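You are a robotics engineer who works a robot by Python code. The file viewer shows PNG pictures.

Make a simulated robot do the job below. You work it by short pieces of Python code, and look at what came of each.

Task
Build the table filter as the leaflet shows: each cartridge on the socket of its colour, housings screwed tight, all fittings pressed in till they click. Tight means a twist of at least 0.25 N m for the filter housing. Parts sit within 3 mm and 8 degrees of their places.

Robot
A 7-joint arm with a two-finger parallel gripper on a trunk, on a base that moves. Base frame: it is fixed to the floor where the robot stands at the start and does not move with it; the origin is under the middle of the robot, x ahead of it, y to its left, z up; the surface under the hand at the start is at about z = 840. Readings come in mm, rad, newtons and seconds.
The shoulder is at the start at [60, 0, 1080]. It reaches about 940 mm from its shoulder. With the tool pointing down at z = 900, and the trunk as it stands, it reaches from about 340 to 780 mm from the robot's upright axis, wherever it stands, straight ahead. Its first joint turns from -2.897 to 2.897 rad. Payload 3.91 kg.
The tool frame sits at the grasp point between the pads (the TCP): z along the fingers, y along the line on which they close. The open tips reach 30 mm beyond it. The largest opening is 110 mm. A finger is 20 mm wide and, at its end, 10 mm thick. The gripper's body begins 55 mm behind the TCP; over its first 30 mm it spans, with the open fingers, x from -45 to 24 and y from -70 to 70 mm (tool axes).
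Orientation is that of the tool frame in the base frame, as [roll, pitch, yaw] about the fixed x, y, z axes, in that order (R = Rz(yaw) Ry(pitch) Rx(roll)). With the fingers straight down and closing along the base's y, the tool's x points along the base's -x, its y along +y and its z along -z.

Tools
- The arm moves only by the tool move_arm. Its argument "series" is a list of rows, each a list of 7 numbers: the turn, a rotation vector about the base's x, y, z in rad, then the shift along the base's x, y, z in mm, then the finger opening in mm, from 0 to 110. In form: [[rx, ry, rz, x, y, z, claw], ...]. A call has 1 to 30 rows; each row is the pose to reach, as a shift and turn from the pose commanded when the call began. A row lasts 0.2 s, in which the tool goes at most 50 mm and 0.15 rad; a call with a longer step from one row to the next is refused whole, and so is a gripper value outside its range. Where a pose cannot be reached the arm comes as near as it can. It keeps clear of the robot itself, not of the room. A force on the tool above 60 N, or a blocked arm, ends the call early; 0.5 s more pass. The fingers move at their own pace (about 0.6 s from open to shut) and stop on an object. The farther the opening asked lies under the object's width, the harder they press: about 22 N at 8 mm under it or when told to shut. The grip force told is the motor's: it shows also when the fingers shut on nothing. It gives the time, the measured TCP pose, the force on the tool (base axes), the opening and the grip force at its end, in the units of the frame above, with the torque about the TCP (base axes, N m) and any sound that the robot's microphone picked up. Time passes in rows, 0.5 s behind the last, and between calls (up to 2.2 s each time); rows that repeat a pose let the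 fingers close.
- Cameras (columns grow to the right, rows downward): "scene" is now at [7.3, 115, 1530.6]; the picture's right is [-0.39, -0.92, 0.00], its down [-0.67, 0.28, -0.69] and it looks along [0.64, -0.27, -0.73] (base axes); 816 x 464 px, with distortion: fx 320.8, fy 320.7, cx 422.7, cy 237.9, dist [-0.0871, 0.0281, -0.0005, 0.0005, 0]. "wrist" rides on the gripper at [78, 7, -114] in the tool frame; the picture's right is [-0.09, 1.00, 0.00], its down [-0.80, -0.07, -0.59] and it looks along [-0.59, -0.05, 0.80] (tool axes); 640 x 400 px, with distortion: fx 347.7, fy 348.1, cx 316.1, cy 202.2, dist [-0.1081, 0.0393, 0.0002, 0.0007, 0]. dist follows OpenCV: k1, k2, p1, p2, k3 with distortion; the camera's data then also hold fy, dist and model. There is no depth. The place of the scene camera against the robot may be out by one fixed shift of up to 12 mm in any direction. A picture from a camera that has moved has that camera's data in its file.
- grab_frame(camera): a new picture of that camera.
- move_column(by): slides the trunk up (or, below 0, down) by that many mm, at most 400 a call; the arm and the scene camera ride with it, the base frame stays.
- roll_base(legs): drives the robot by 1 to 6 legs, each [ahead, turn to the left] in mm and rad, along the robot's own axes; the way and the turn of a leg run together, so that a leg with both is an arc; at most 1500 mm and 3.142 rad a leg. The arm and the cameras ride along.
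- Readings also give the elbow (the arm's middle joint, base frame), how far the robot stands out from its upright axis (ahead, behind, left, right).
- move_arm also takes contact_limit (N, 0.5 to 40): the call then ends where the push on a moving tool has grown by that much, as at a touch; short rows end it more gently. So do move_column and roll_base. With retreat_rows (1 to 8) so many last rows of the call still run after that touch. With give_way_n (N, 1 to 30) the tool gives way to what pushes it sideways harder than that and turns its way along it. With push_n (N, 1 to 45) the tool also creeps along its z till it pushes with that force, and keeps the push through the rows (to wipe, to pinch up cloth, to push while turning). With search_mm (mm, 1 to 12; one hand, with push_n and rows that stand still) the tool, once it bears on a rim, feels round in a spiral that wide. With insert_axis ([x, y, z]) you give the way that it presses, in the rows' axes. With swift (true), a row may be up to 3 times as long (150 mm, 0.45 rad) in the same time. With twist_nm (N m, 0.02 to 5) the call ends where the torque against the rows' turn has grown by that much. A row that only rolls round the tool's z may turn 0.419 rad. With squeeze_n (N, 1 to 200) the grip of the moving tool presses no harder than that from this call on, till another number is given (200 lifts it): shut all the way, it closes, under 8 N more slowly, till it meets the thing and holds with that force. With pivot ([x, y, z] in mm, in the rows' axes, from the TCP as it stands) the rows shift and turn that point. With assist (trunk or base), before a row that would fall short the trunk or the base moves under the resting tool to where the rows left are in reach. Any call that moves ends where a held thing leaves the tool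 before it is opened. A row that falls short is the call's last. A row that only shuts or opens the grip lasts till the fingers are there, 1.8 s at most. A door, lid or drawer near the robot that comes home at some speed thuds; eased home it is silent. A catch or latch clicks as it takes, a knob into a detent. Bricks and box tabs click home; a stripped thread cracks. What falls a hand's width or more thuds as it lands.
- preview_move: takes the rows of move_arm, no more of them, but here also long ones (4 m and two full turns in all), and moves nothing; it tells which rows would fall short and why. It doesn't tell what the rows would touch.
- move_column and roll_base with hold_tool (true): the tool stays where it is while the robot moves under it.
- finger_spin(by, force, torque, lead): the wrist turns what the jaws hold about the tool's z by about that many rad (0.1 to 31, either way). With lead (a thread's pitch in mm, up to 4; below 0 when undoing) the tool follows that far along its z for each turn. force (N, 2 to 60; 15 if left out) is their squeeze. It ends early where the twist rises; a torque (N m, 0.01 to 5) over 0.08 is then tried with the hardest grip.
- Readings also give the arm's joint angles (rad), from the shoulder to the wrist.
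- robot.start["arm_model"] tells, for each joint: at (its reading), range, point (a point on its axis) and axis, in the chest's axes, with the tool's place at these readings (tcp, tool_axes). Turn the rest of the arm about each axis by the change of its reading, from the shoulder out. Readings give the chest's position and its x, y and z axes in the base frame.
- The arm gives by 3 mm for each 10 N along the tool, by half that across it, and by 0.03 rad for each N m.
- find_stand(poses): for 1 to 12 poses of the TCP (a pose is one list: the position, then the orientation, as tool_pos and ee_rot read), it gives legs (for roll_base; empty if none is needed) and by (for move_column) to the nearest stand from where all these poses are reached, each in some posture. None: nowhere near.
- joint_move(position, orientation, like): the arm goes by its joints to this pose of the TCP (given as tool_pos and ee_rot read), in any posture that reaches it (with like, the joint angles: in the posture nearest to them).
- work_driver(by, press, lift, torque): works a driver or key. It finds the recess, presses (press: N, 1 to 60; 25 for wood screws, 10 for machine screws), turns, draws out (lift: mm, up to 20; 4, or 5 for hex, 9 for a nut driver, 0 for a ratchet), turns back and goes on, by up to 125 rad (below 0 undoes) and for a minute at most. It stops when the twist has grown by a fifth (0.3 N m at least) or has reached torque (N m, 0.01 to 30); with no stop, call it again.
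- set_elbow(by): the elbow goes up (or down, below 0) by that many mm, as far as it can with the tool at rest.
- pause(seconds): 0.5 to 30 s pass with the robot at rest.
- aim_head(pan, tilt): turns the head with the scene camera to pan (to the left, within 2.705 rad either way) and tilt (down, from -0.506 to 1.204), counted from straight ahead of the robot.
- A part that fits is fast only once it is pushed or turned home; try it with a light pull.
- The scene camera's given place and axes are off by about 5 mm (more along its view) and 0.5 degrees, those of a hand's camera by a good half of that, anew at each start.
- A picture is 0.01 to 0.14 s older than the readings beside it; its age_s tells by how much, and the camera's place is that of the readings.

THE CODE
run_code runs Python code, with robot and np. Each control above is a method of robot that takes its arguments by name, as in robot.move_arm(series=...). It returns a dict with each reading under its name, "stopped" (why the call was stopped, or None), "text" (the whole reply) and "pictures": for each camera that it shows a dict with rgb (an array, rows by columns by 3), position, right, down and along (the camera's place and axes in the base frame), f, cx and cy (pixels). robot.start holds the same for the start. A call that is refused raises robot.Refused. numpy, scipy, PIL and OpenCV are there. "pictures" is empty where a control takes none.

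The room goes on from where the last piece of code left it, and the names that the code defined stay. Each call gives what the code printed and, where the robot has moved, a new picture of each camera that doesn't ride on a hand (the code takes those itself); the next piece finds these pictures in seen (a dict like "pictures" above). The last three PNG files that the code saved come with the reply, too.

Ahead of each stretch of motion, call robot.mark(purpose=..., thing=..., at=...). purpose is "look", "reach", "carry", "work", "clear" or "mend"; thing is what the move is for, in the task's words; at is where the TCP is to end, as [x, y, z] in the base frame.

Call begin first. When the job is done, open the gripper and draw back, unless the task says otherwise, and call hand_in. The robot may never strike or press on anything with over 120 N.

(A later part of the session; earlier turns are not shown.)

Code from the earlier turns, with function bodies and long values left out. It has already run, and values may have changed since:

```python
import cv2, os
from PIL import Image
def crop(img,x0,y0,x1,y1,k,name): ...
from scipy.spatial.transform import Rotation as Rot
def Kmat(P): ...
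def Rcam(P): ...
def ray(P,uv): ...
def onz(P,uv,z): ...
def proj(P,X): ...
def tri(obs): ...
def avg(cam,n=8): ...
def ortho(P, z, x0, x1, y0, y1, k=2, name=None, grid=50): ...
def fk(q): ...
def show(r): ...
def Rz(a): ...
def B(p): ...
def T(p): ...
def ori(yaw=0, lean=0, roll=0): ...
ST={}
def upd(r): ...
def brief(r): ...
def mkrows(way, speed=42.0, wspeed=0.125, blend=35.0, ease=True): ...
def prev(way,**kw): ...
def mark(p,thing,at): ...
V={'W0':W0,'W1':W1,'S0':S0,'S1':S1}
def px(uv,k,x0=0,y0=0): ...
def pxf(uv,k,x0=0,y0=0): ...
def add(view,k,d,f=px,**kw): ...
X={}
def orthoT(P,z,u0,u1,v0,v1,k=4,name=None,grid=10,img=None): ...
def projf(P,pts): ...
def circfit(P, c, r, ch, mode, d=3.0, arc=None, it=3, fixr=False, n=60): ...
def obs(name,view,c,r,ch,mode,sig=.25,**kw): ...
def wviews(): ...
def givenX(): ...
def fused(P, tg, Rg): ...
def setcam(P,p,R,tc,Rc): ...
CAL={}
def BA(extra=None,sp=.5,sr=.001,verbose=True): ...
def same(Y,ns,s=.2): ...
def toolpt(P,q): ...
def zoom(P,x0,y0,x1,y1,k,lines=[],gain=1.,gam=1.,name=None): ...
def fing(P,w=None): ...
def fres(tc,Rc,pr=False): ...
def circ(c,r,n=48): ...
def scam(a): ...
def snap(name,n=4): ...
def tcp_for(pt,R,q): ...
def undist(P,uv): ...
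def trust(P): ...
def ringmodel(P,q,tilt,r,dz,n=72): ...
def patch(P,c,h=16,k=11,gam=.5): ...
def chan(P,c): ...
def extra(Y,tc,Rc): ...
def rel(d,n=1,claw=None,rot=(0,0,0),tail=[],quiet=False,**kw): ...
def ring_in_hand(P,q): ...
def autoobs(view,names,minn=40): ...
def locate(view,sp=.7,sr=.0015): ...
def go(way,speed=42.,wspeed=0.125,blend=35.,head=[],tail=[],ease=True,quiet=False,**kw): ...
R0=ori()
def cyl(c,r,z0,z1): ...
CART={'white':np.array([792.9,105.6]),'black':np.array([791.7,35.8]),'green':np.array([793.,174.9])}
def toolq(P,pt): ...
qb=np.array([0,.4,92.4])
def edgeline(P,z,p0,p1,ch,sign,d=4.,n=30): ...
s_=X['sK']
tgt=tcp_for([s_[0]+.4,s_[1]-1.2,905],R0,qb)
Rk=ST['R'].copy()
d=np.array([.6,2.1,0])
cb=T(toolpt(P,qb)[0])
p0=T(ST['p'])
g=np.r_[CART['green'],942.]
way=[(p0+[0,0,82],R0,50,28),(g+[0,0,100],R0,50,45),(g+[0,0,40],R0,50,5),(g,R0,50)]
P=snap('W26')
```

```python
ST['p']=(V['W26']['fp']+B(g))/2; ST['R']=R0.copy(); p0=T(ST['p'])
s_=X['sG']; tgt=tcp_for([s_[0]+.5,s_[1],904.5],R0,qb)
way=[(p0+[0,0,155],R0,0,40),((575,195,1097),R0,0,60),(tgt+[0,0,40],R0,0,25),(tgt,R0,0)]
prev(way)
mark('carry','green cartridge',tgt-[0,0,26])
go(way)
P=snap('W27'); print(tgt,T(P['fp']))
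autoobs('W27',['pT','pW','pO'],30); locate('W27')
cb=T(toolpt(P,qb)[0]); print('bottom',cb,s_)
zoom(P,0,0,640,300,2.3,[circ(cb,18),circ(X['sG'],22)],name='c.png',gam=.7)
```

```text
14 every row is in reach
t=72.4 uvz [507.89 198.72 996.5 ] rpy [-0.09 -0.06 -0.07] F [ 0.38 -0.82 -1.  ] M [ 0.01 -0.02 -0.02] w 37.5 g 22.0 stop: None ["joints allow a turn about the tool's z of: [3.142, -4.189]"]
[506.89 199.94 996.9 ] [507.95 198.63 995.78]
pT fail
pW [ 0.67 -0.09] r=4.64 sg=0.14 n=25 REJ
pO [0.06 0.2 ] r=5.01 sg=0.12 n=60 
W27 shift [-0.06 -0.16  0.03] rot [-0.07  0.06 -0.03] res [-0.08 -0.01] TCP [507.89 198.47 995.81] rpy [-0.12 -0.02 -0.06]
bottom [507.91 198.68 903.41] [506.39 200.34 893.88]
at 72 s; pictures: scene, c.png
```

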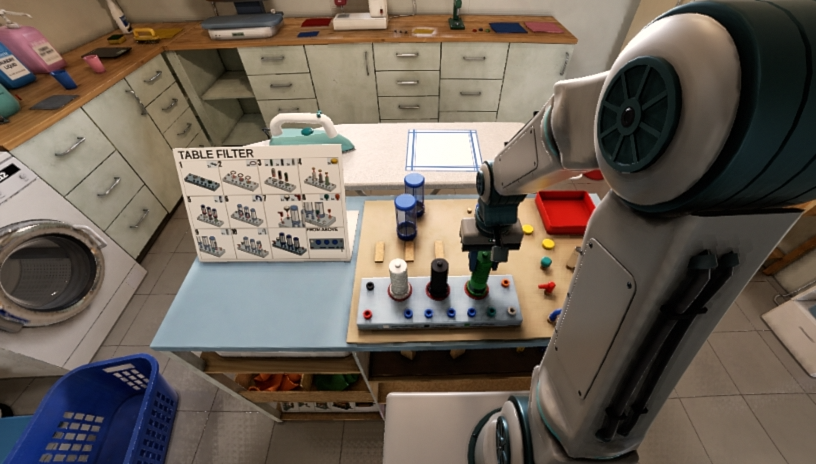

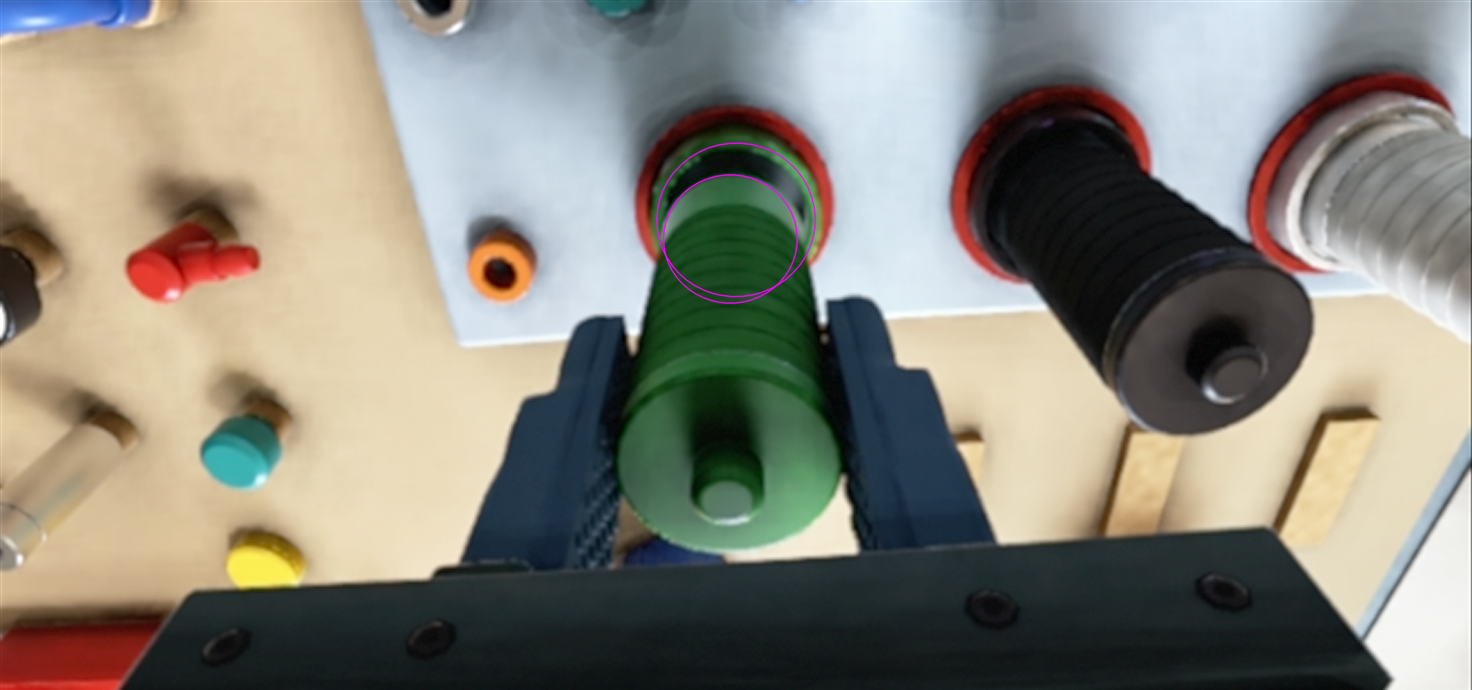

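```python
trust(V['W27']); p0=T(ST['p']); Rk=ST['R'].copy()
d=np.array([-1.2,1.35,0])
go([(p0+d+[0,0,-1.5],Rk,0,.8),(p0+d+[0,0,-27.5],Rk,0)],speed=4.5,contact_limit=10)
P=snap('W28'); autoobs('W28',['pT','pW','pO'],30); locate('W28')
cb=T(toolpt(P,qb)[0]); print('bottom',cb)
zoom(P,0,0,640,300,2.3,[],name='c.png',gam=.7)
zoom(V['W26'],0,0,100,60,8,[],name='a.png')
zoom(V['W24'],0,190,100,290,8,[],name='b.png')
```

```text
t=74.5 uvz [505.9  200.91 971.6 ] rpy [-0.32 -0.06 -0.01] F [ 1.51 -2.03  5.9 ] M [-0.25 -0.04  0.  ] w 37.4 g 21.8 stop: None ["joints allow a turn about the tool's z of: [4.014, -4.189]"]
pT [-0.13 -0.63] r=5.39 sg=0.31 n=26 REJ
pW [-0.09 -0.59] r=5.23 sg=0.23 n=40 
pO [ 0.28 -0.3 ] r=5.05 sg=0.13 n=60 
W28 shift [-0.03  0.18 -0.35] rot [ 0.15 -0.1  -0.23] res [-0.25 -0.28  0.67  0.35] TCP [505.7  200.92 970.81] rpy [-0.3  -0.04 -0.08]
bottom [505.77 200.84 878.41]
at 75 s; pictures: scene, c.png, a.png, b.png
```

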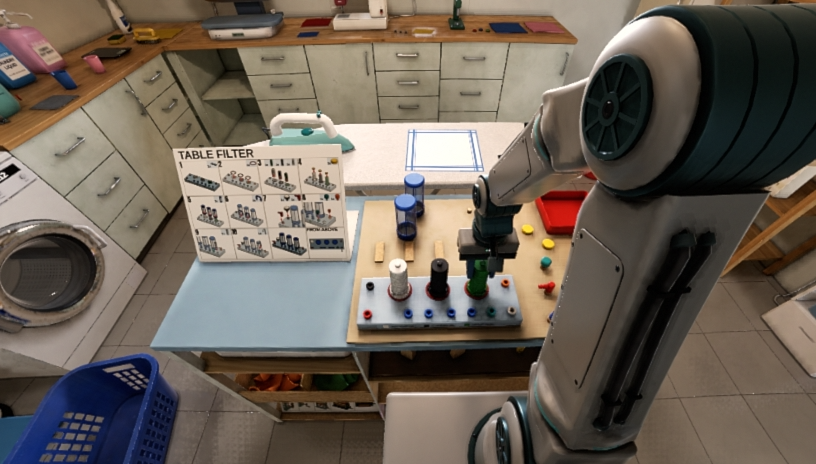

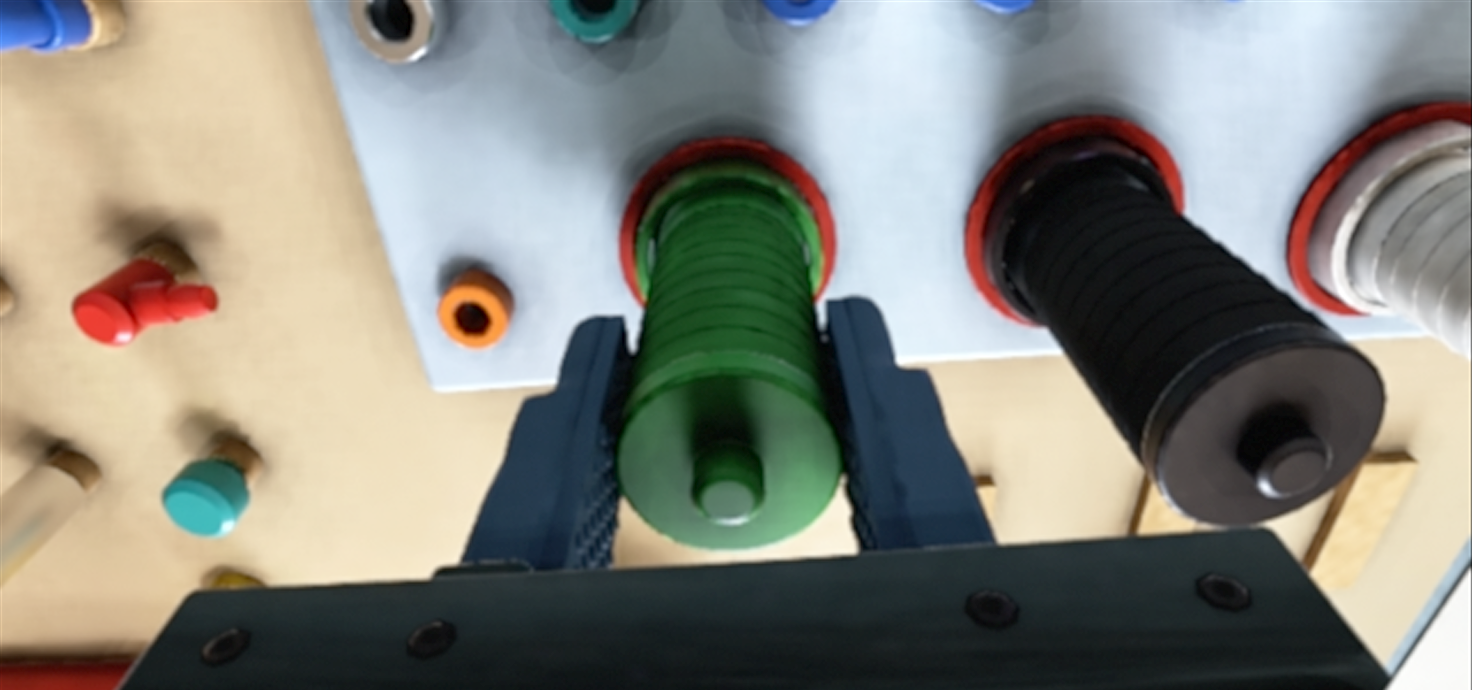

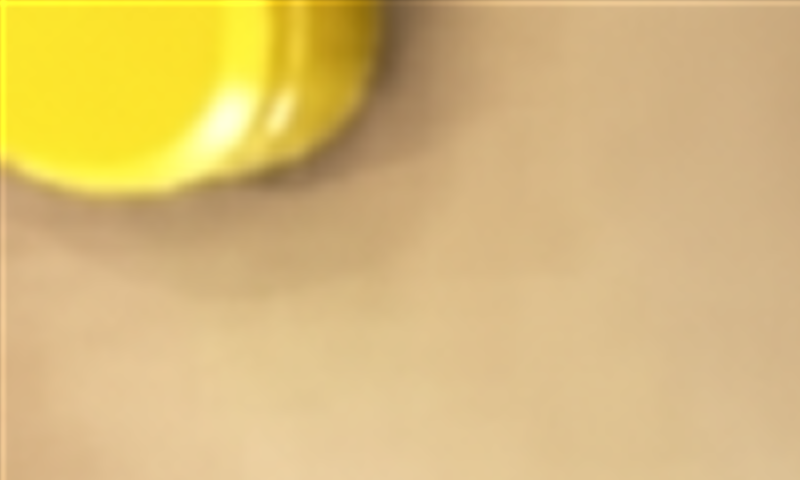

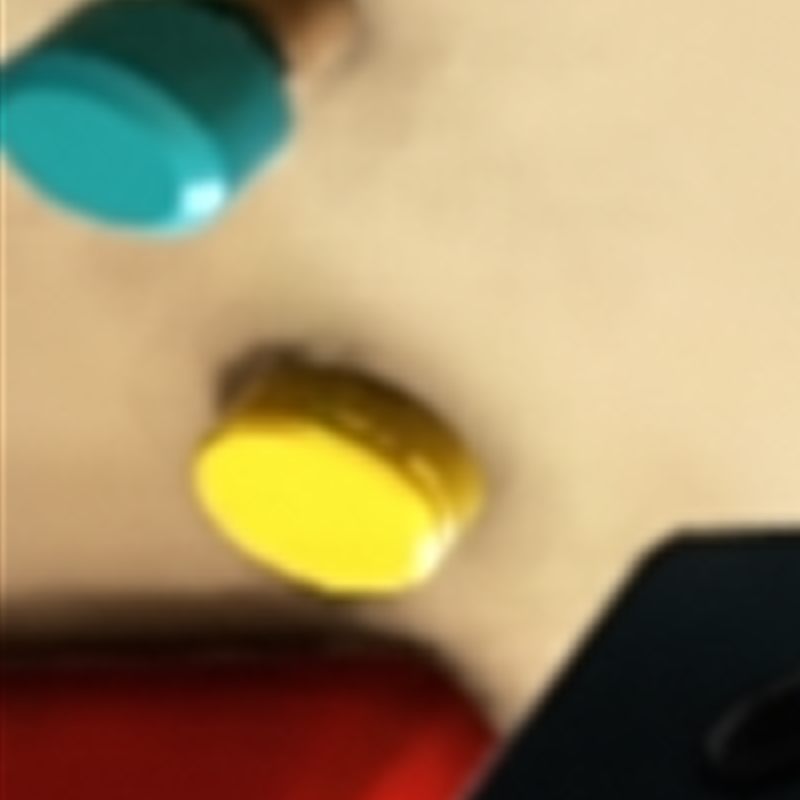

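```python
LOG=[]
_mv=robot.move_arm
CMD={'p':V['W28']['fp']+B([.3,-.4,-2.4]),'R':R0.copy()}
def send(rows,**kw):
    r=upd(robot.move_arm(series=rows,**kw)); last=np.array(rows[-1]); ST['claw']=last[6]
    if r['stopped']: CMD['p']=ST['p'].copy(); CMD['R']=ST['R'].copy(); CMD['lost']=True
    else: CMD['p']=CMD['p']+last[3:6]; CMD['R']=Rot.from_rotvec(last[:3]).as_matrix()@CMD['R']
    LOG.append((T(CMD['p']),T(ST['p']),r['stopped'])); return r
def go(way,speed=42.,wspeed=0.125,blend=35.,head=[],tail=[],ease=True,quiet=False,**kw):
    if head: ST['claw']=head[-1]
    ST['p']=CMD['p'].copy(); ST['R']=CMD['R'].copy()
    rows=[[0]*6+[c] for c in head]+mkrows(way,speed,wspeed,blend,ease).tolist()
    for c in tail: rows.append(rows[-1][:6]+[c])
    assert len(rows)<=30,len(rows)
    r=send(rows,**kw)
    if not quiet: brief(r); print('   cmd',T(CMD['p']))
    return r
def rel(d,n=1,claw=None,rot=(0,0,0),tail=[],quiet=False,**kw):
    claw=ST['claw'] if claw is None else claw
    d=B(d); rv=B(rot)
    rows=[list(rv*(i+1)/n)+list(d*(i+1)/n)+[claw] for i in range(n)]
    for c in tail: rows.append(rows[-1][:6]+[c])
    r=send(rows,**kw)
    if not quiet: brief(r); print('   cmd',T(CMD['p']))
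    return r
def here(): return T(CMD['p'])
p0=here(); pre=np.array([709.5,20.6,912])
way=[(p0+[0,0,75],R0,50,25),((690,35,1030),R0,46,60),(pre+[0,0,25],R0,46,10),(pre,R0,46)]
mark('reach','yellow cartridge cap',pre-[0,0,30])
go(way,head=[50])
P=snap('W29'); print(T(P['fp']))
zoom(P,0,0,640,300,2.3,cyl((709.5,20.6),15.5,849.5,862.3)+cyl(X['capA'],15.5,849.5,862.3),name='c.png')
zoom(P,260,40,380,170,8,[],name='a.png')
```

```text
t=78.4 uvz [709.03  20.78 910.9 ] rpy [0.15 0.34 0.05] F [-0.13  0.38  0.4 ] M [ 0.01 -0.01 -0.02] w 46.5 g 0.1 stop: None ["joints allow a turn about the tool's z of: [4.014, -3.316]"]
   cmd [709.5  20.6 912. ]
[709.14  20.81 910.9 ]
at 78 s; pictures: scene, c.png, a.png
```

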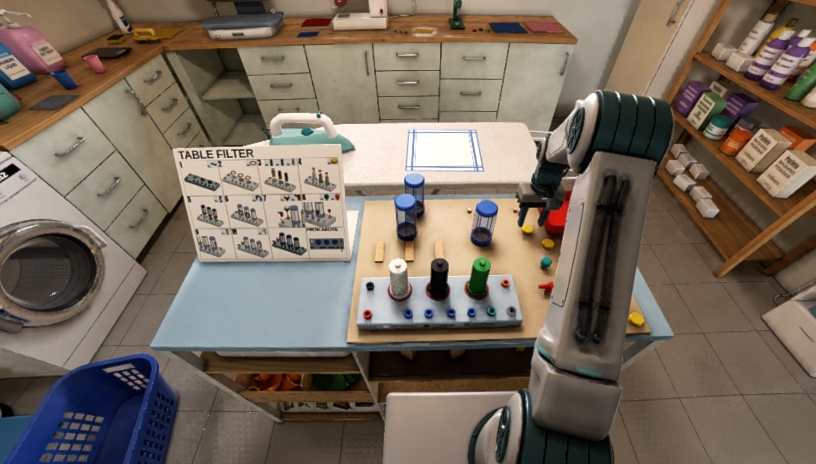

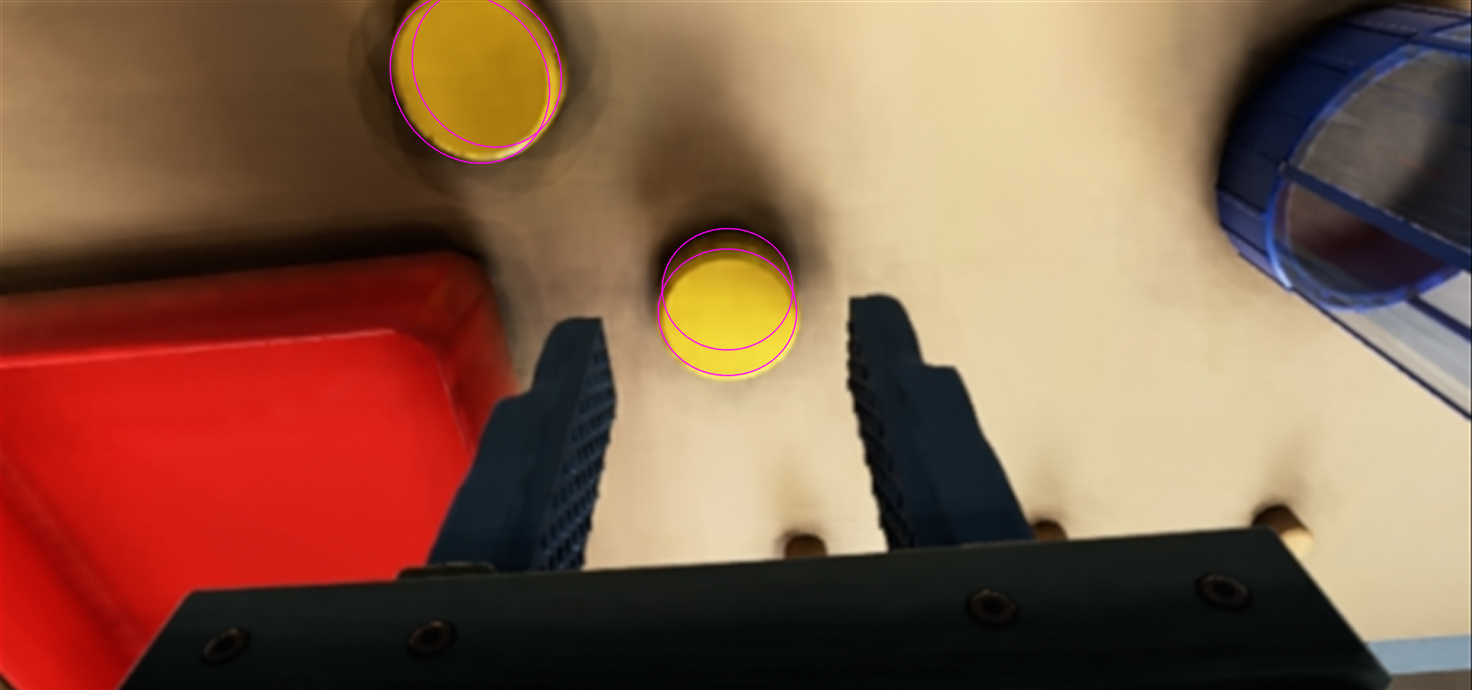

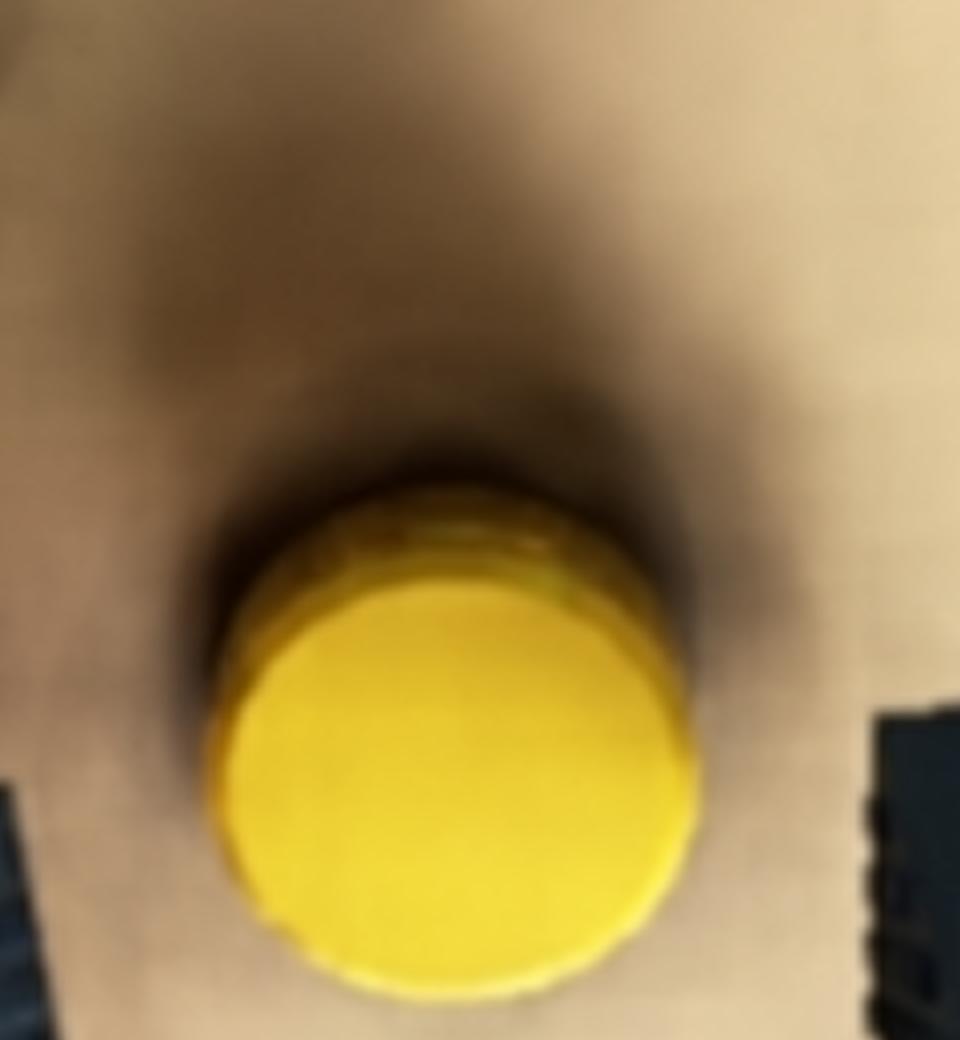

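```python
P=V['W29']
print(circfit(P,(710.5,20.6,861.5),16,'yel','down',d=2,arc=(-95,95)))
print(circfit(P,(710.5,20.6,849.5),16,'R','down',d=1.5,arc=(130,230),fixr=True))
print(circfit(P,(710.5,20.6,862.5),14.8,'G','down',d=1.0,arc=(100,260)))
print('A',circfit(P,(655.8,-24.8,861.5),16,'yel','down',d=2,arc=(-150,60)))
cB=circfit(P,(710.5,20.6,861.5),16,'yel','down',d=2,arc=(-95,95))[0]
off=here()-(T(P['fp'])+here())/2
g=np.r_[cB[:2],882.]+off; print(g)
mark('reach','yellow cartridge cap',g)
go([(g+[0,0,12],R0,46,3),(g,R0,46)],speed=18,tail=[0])
P=snap('W30'); print(T(P['fp']))
print(circfit(P,cB,16,'yel','down',d=2,arc=(-70,70)))
print(circfit(P,(710.5,20.6,862.5),14.8,'G','down',d=1.0,arc=(100,260)))
zoom(P,240,80,400,230,7,[],name='a.png')
```

```text
(array([710.63,  20.83, 861.5 ]), 15.837600486695667, 0.10757283381971734, 60)
(array([711.12,  20.57, 849.5 ]), 16, 0.24266091797062447, 60)
(array([710.94,  20.69, 862.5 ]), 14.610949128031976, 0.06290287618322352, 60)
A (array([655.21, -23.81, 861.5 ]), 15.94217692149352, 0.10693382859346467, 58)
[710.81  20.73 882.55]
t=80.0 uvz [710.71  21.44 883.2 ] rpy [0.15 0.23 0.05] F [0.1  0.66 0.2 ] M [-0.   -0.02 -0.01] w 30.9 g 22.2 stop: None ["joints allow a turn about the tool's z of: [4.014, -3.316]"]
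   cmd [710.81  20.73 882.55]
[710.81  21.79 882.97]
(array([712.15,  21.91, 861.5 ]), 16.38153241218589, 0.09472501135644747, 60)
(array([708.84,  20.42, 862.5 ]), 14.282931264578265, 0.34473127955002625, 59)
at 80 s; pictures: scene, a.png
```

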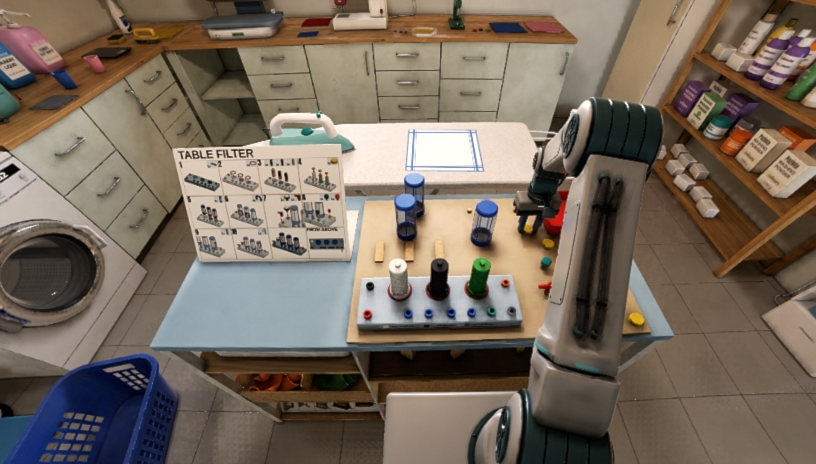

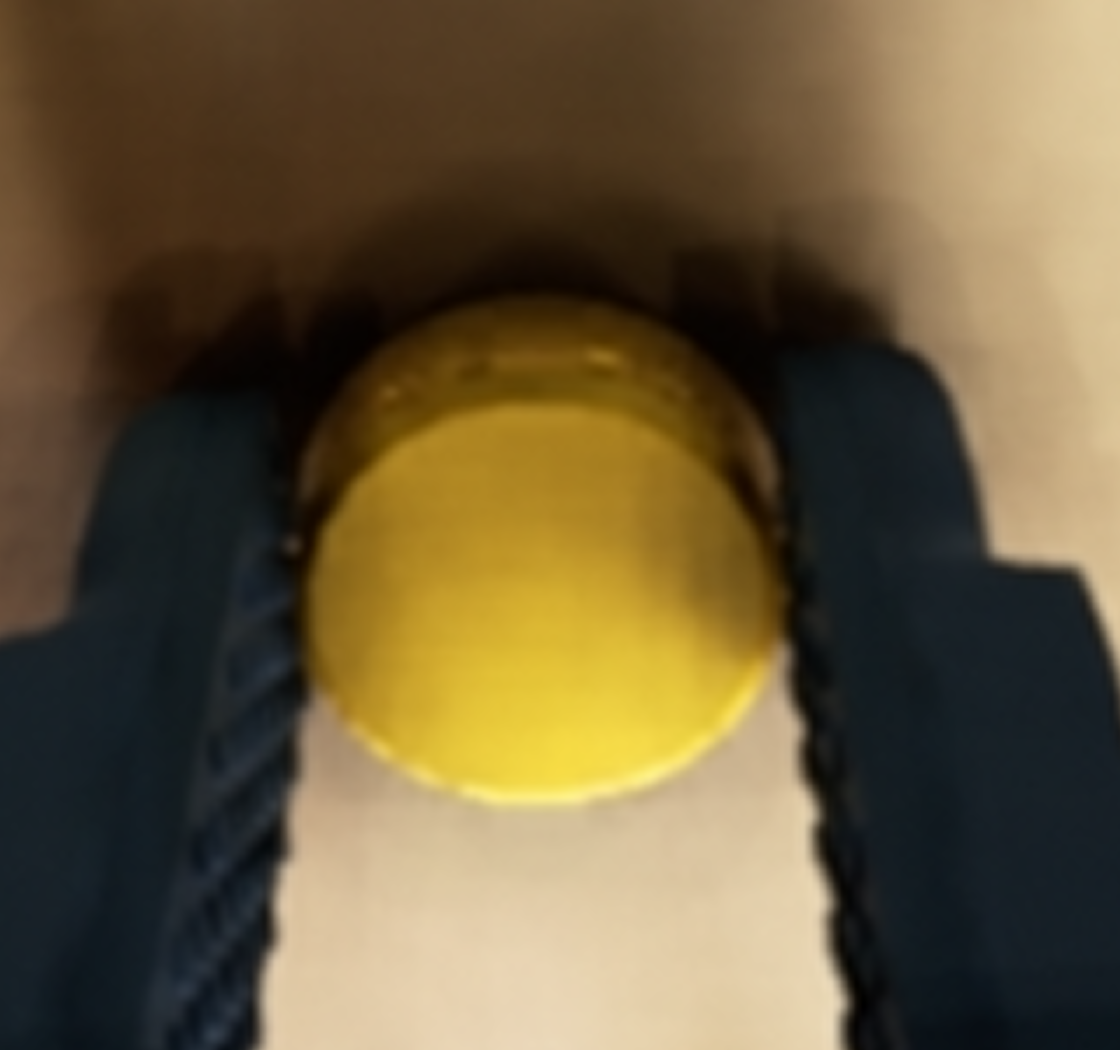

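```python
P=V['W30']
print(circfit(P,(712.3,21.8,862.5),14.7,'G','down',d=1.0,arc=(115,245)))
print(circfit(P,(712.3,21.8,849.5),16,'R','down',d=1.5,arc=(130,230),fixr=True))
print(circfit(V['W29'],(710.8,20.8,862.5),14.7,'G','down',d=1.0,arc=(115,245)))
print(circfit(V['W29'],(710.8,20.8,861.5),16,'yel','down',d=2,arc=(-70,70)))
a=patch(V['W29'],(710.8,20.8,862.5),22,14,.7); b=patch(V['W30'],(710.8,21.8,862.5),22,14,.7)
for im in (a,b): cv2.circle(im,(308,308),int(14.6*14),(255,0,255),1)
Image.fromarray(np.hstack([a,b])).save('a.png')
print(ST['r']['joint angles'])
for v in ('W29','W30'): print(T(V[v]['tp']),T(V[v]['pos0']-V[v]['fR']@CAL['tg']))
```

```text
(array([713.14,  21.83, 862.5 ]), 14.894601107601712, 0.06723877248111756, 60)
(array([712.82,  21.88, 849.5 ]), 16, 0.10635010123005498, 60)
(array([710.95,  20.66, 862.5 ]), 14.61575696684741, 0.06650131338344603, 60)
(array([710.46,  20.81, 861.5 ]), 15.97298730922018, 0.11209124109304712, 60)
[0.271, 0.824, 0.019, 1.541, -0.021, 0.78, -0.272]
[709.03  20.78 910.9 ] [709.25  20.83 910.89]
[710.71  21.44 883.2 ] [710.91  22.13 882.73]
at 80 s; pictures: a.png
```

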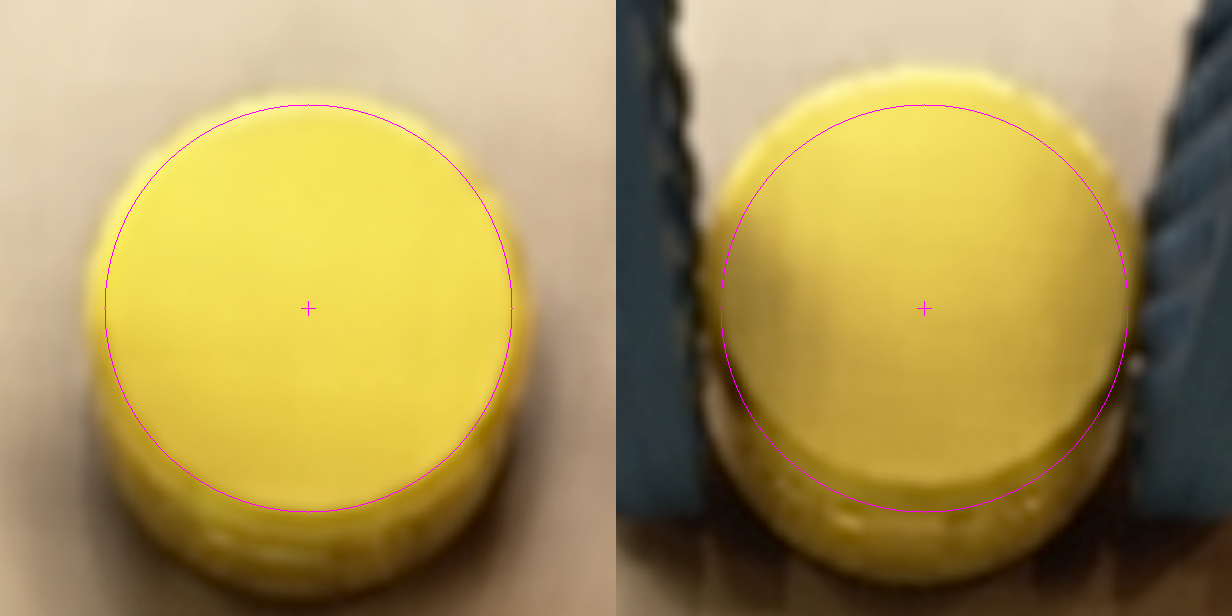

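```python
qc=np.array([-2.0,.15,33.4])
p0=here(); s_=X['sW']; tgt=tcp_for([s_[0],s_[1],994],R0,qc)
way=[(p0+[0,0,150],R0,0,60),((600,190,1058),R0,0,60),(tgt+[0,0,28],R0,0,22),(tgt,R0,0)]
mark('carry','yellow cartridge cap',tgt-[0,0,12])
go(way)
P=snap('W31'); print(tgt,T(P['fp']))
autoobs('W31',['pB1','pB2','pB3','pB4','pK','pO'],30); locate('W31')
cb=T(toolpt(P,qc)[0]); print('cap bottom',cb)
zoom(P,0,0,640,300,2.3,[circ((s_[0],s_[1],981.2),18)],name='c.png')
zoom(P,240,60,400,210,7,[],name='a.png')
```

```text
t=83.7 uvz [ 504.4   381.58 1028.4 ] rpy [0.15 0.23 0.05] F [ 0.28 -0.22 -0.3 ] M [0. 0. 0.] w 30.9 g 21.9 stop: None ["joints allow a turn about the tool's z of: [2.618, -4.538]"]
   cmd [ 506.59  380.3  1027.4 ]
[ 506.59  380.3  1027.4 ] [ 504.59  381.43 1028.44]
pB1 fail
pB2 [ 0.7  -0.01] r=5.20 sg=0.05 n=34 
pB3 [ 0.41 -0.31] r=5.16 sg=0.16 n=60 
pB4 [ 0.44 -0.42] r=5.12 sg=0.09 n=60 
pK [0.64 0.72] r=4.98 sg=0.32 n=60 
pO [-0.08 -3.37] r=5.78 sg=0.87 n=52 REJ
W31 shift [-0.3  -0.29 -0.98] rot [ 0.05  0.03 -0.43] res [ 0.11 -0.03  0.41 -0.02 -0.15 -0.63 -0.69  0.01] TCP [ 504.3   381.14 1027.46] rpy [0.09 0.17 0.01]
cap bottom [506.2  381.34 994.05]
at 84 s; pictures: scene, c.png, a.png
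```

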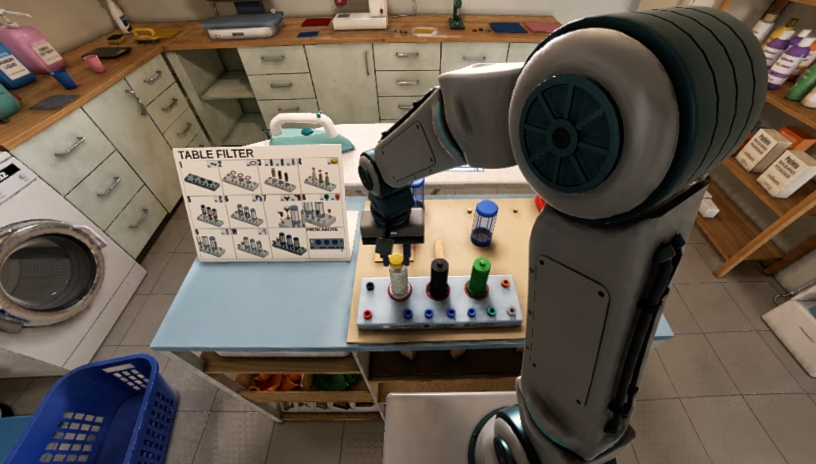

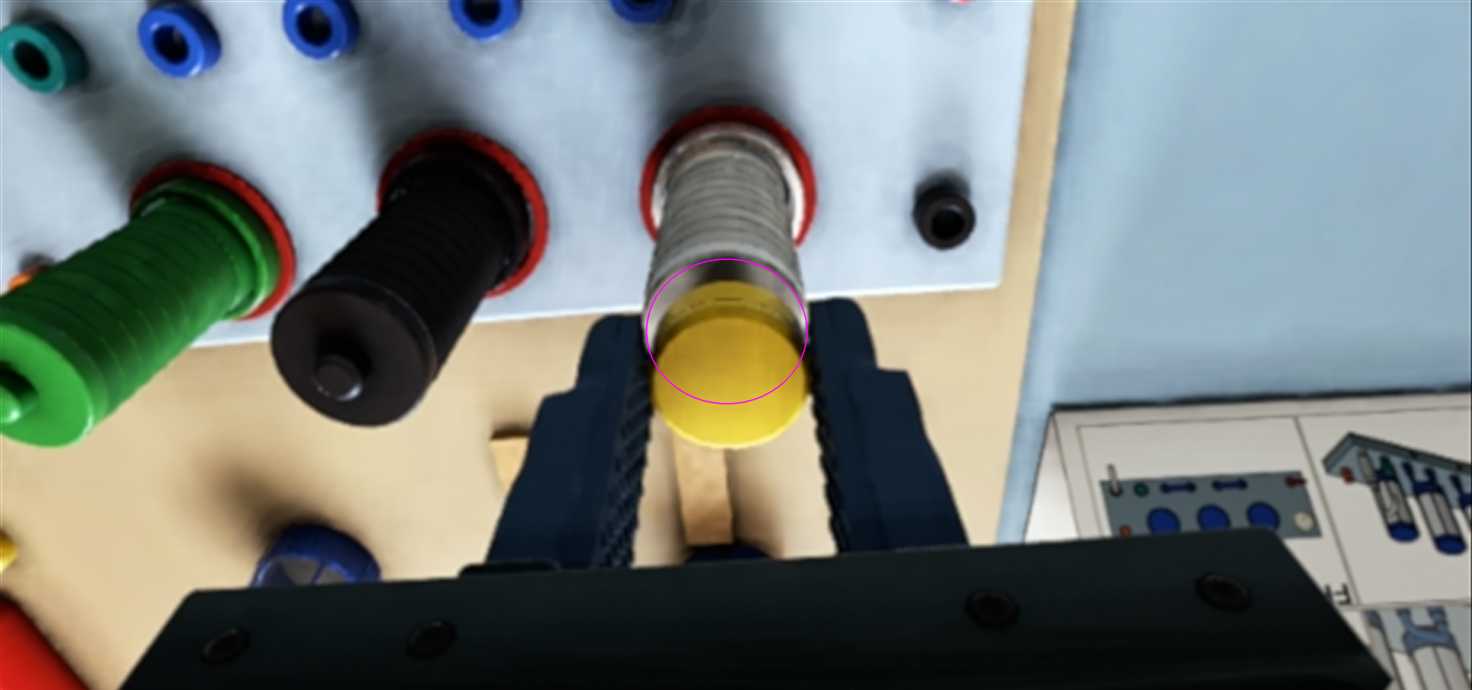

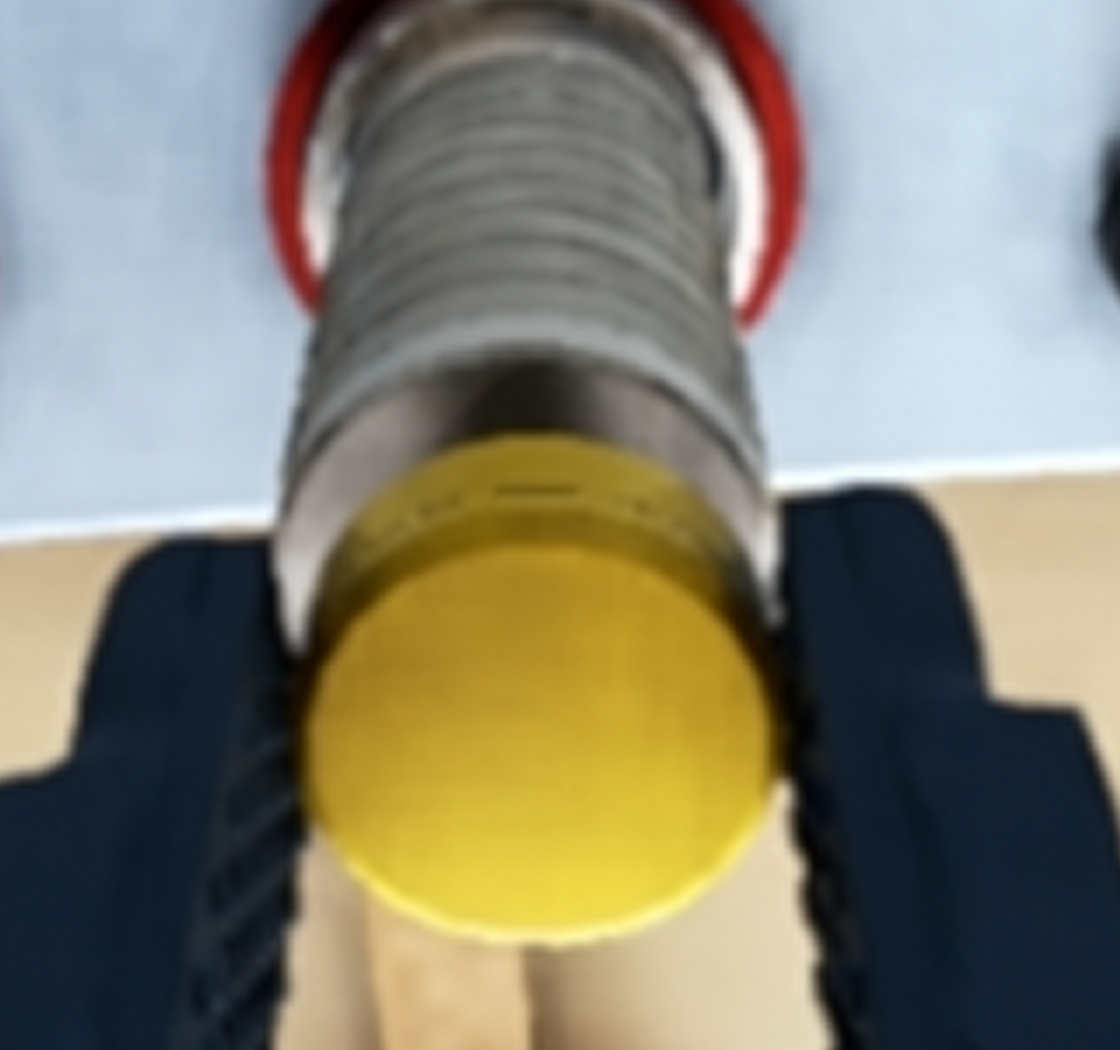

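```python
P=V['W31']
ct=circfit(P,(508.6,380.4,981.2),18,'lum','up',d=1.5,arc=(135,225),fixr=True); print('cart top',ct)
print('cart side',circfit(P,(508.6,380.4,981.2),18.2,'B','up',d=1.5,arc=(235,265),fixr=False))
print('cap bottom',circfit(P,cb,16,'yel','down',d=1.5,arc=(130,230),fixr=True))
print('black top',circfit(P,(507.5,290.4,981.2),18,'lum','up',d=2,arc=(-130,30)))
a=patch(P,(508.6,380.45,981.2),24,14,.7); cv2.circle(a,(336,336),18*14,(255,0,255),1)
b=patch(P,(507.5,290.4,981.2),24,14,.5); cv2.circle(b,(336,336),18*14,(255,0,255),1)
Image.fromarray(np.hstack([a,b])).save('a.png')
```

```text
cart top (array([506.83, 380.05, 981.2 ]), 18, 0.33208481113656846, 60)
cart side (array([499.03, 365.2 , 981.2 ]), 1.8634912856826098, 0.1822386964911747, 60)
cap bottom (array([506.32, 381.23, 994.05]), 16, 0.12725164488134463, 60)
black top (array([507.05, 291.77, 981.2 ]), 18.437474690260082, 0.05826564285621879, 60)
at 84 s; pictures: a.png
```

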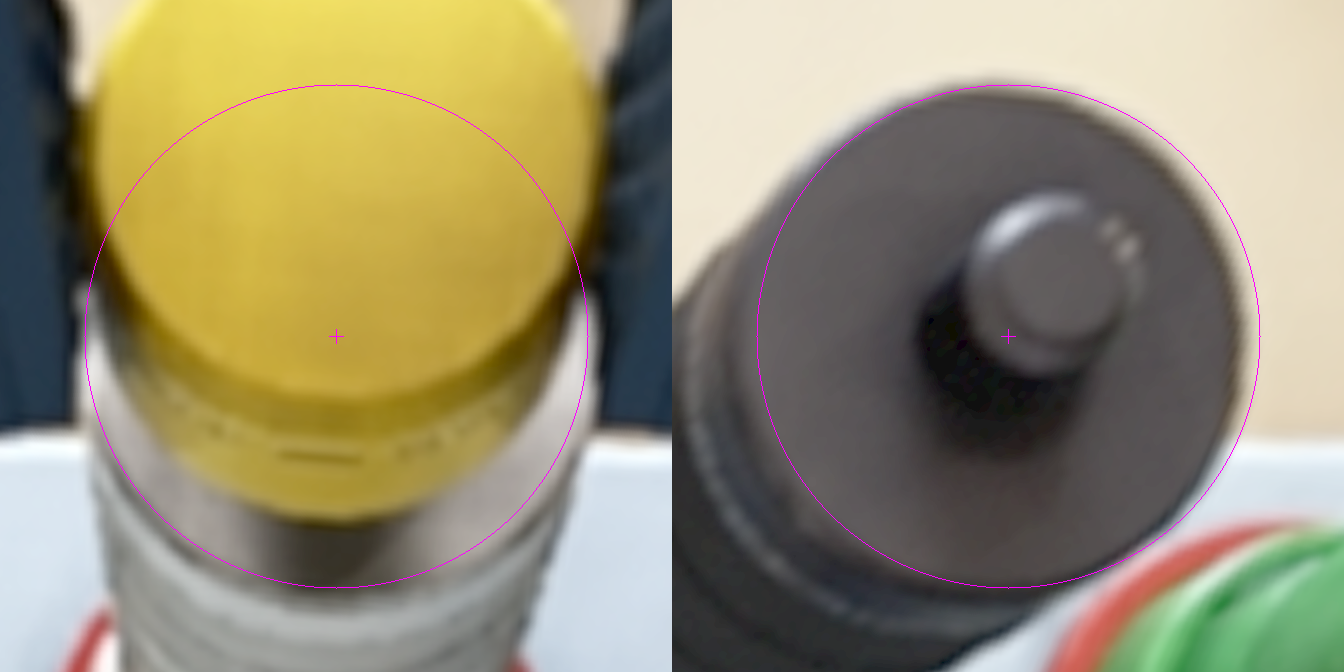

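```python
p0=here(); d=np.array([1.8,-.75,0])
mark('work','yellow cartridge cap',p0+d+[0,0,-14])
go([(p0+d+[0,0,-2],R0,0,1),(p0+d+[0,0,-17],R0,0)],speed=3,contact_limit=12)
P=snap('W32'); autoobs('W32',['pB2','pB3','pB4','pT','pK'],30); locate('W32')
cb=T(toolpt(P,qc)[0]); print('cap bottom',cb)
zoom(P,240,60,400,210,7,[],name='a.png')
```

```text
t=85.6 uvz [ 507.91  380.84 1012.4 ] rpy [0.09 0.23 0.05] F [-0.29 -1.36  3.2 ] M [-0.05  0.03  0.  ] w 30.9 g 21.8 stop: None ["joints allow a turn about the tool's z of: [2.618, -4.538]"]
   cmd [ 508.39  379.55 1010.4 ]
pB2 [-0.27 -0.46] r=5.57 sg=0.13 n=23 REJ
pB3 [-0.16 -0.76] r=5.24 sg=0.08 n=43 
pB4 [-0.13 -0.91] r=5.08 sg=0.09 n=60 
pT fail
pK [0.37 0.31] r=5.01 sg=0.19 n=60 
W32 shift [ 0.11  0.05 -1.08] rot [ 0.16 -0.24  0.28] res [ 0.28  0.04  0.27  0.09 -0.39 -0.28] TCP [ 508.02  380.17 1011.82] rpy [ 0.1   0.15 -0.01]
cap bottom [509.93 380.38 978.41]
at 86 s; pictures: scene, a.png
```

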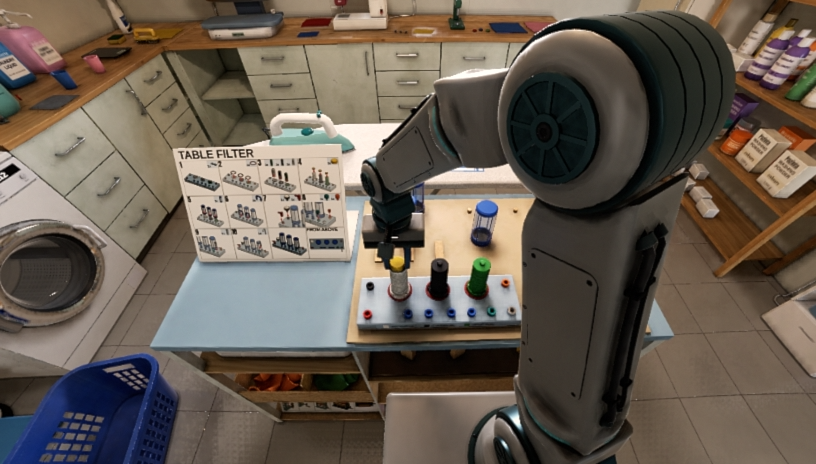

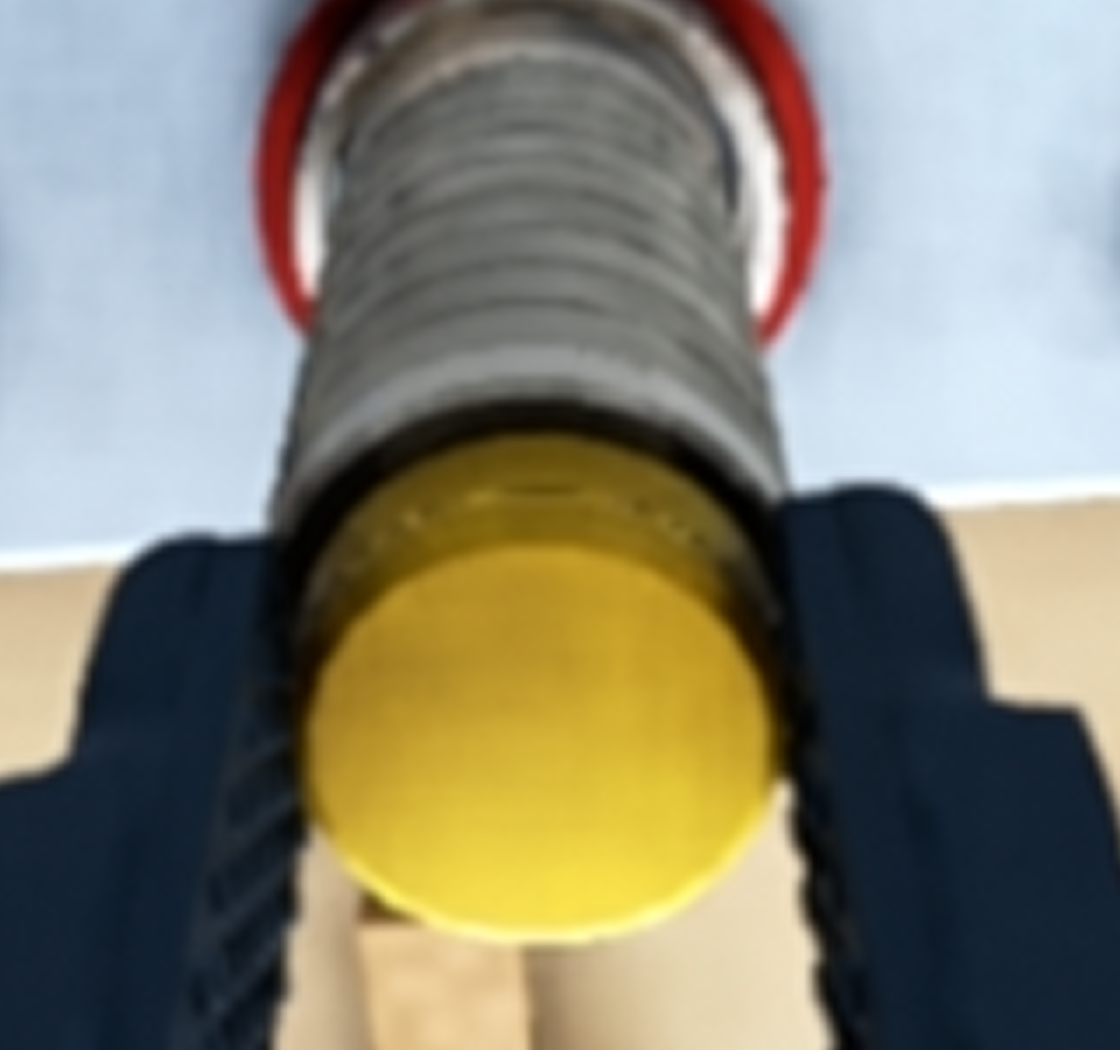

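```python
rel([-.5,0,-6],3,tail=[0])
P=snap('W33'); autoobs('W33',['pB3','pB4','pK'],30); locate('W33')
a=zoom(V['W32'],265,90,375,200,6); b=zoom(P,265,90,375,200,6); Image.fromarray(np.hstack([a,b])).save('a.png')
```

```text
t=86.5 uvz [ 507.34  380.65 1011.6 ] rpy [ 0.21 -0.46 -0.18] F [ 1.58 -0.32 15.1 ] M [-0.04 -0.08 -0.04] w 30.7 g 21.7 stop: None ["joints allow a turn about the tool's z of: [2.618, -4.538]"]
   cmd [ 507.89  379.55 1004.4 ]
pB3 [ 0.07 -0.2 ] r=5.13 sg=0.11 n=42 
pB4 [-0.01 -0.21] r=5.04 sg=0.05 n=60 
pK [0.48 0.06] r=5.01 sg=0.17 n=60 
W33 shift [-0.14  0.06 -0.36] rot [-0.06  0.12  0.84] res [ 0.04  0.28  0.07  0.01 -0.04 -0.48] TCP [ 507.57  380.37 1011.18] rpy [ 0.19 -0.43 -0.07]
at 87 s; pictures: scene, a.png
```

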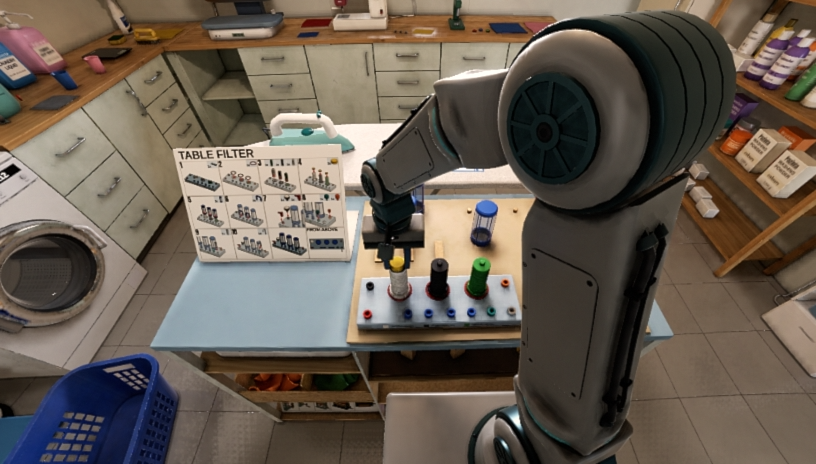

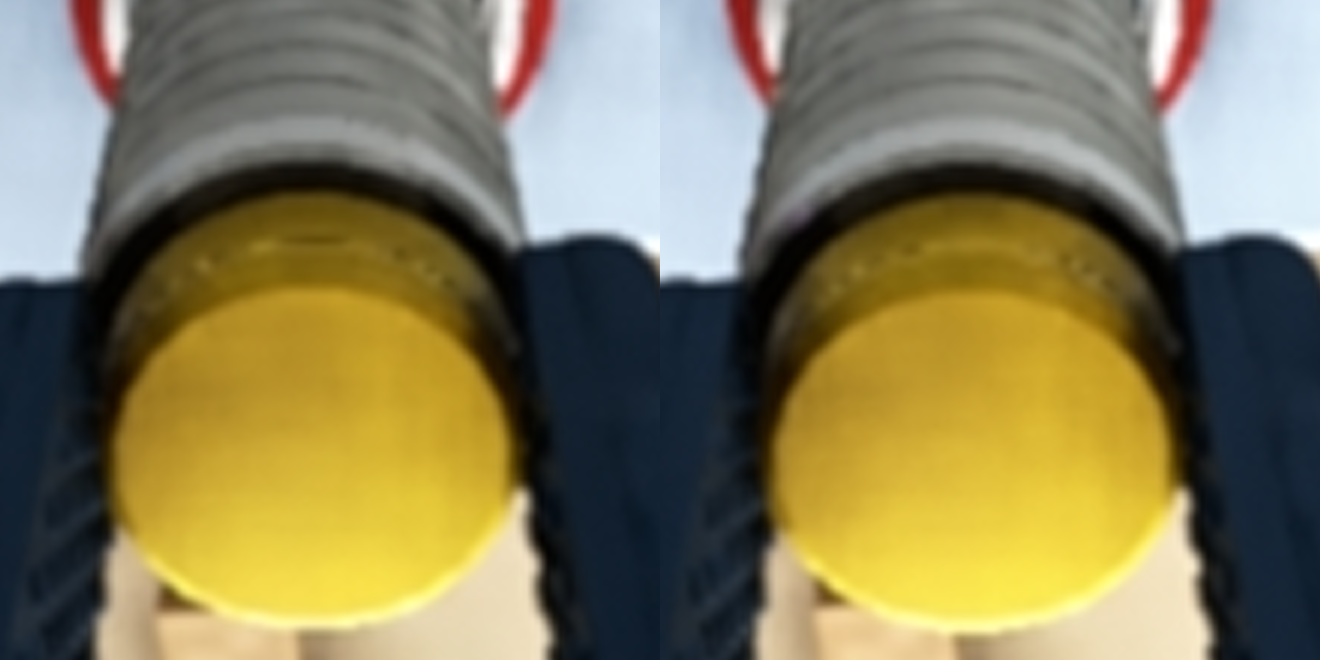

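```python
rel([0,0,-7],3,tail=[0])
P=snap('W34'); autoobs('W34',['pB3','pB4','pK'],30); locate('W34')
a=zoom(V['W32'],265,90,375,200,6); b=zoom(P,265,90,375,200,6); Image.fromarray(np.hstack([a,b])).save('a.png')
```

```text
t=87.4 uvz [ 507.78  380.59 1008.8 ] rpy [ 0.15 -0.63 -0.07] F [ 0.47 -1.11 28.8 ] M [-0.11 -0.01  0.04] w 30.8 g 22.0 stop: None ["joints allow a turn about the tool's z of: [2.618, -4.538]"]
   cmd [507.89 379.55 997.4 ]
pB3 [ 0.39 -0.32] r=5.17 sg=0.11 n=42 
pB4 [ 0.41 -0.34] r=5.11 sg=0.12 n=60 
pK [0.57 0.11] r=5.00 sg=0.11 n=60 
W34 shift [-0.35  0.03 -0.39] rot [ 0.11  0.11 -0.02] res [ 0.06 -0.06  0.15  0.   -0.14 -0.18] TCP [ 507.72  380.28 1008.34] rpy [ 0.13 -0.55 -0.08]
at 87 s; pictures: scene, a.png
```

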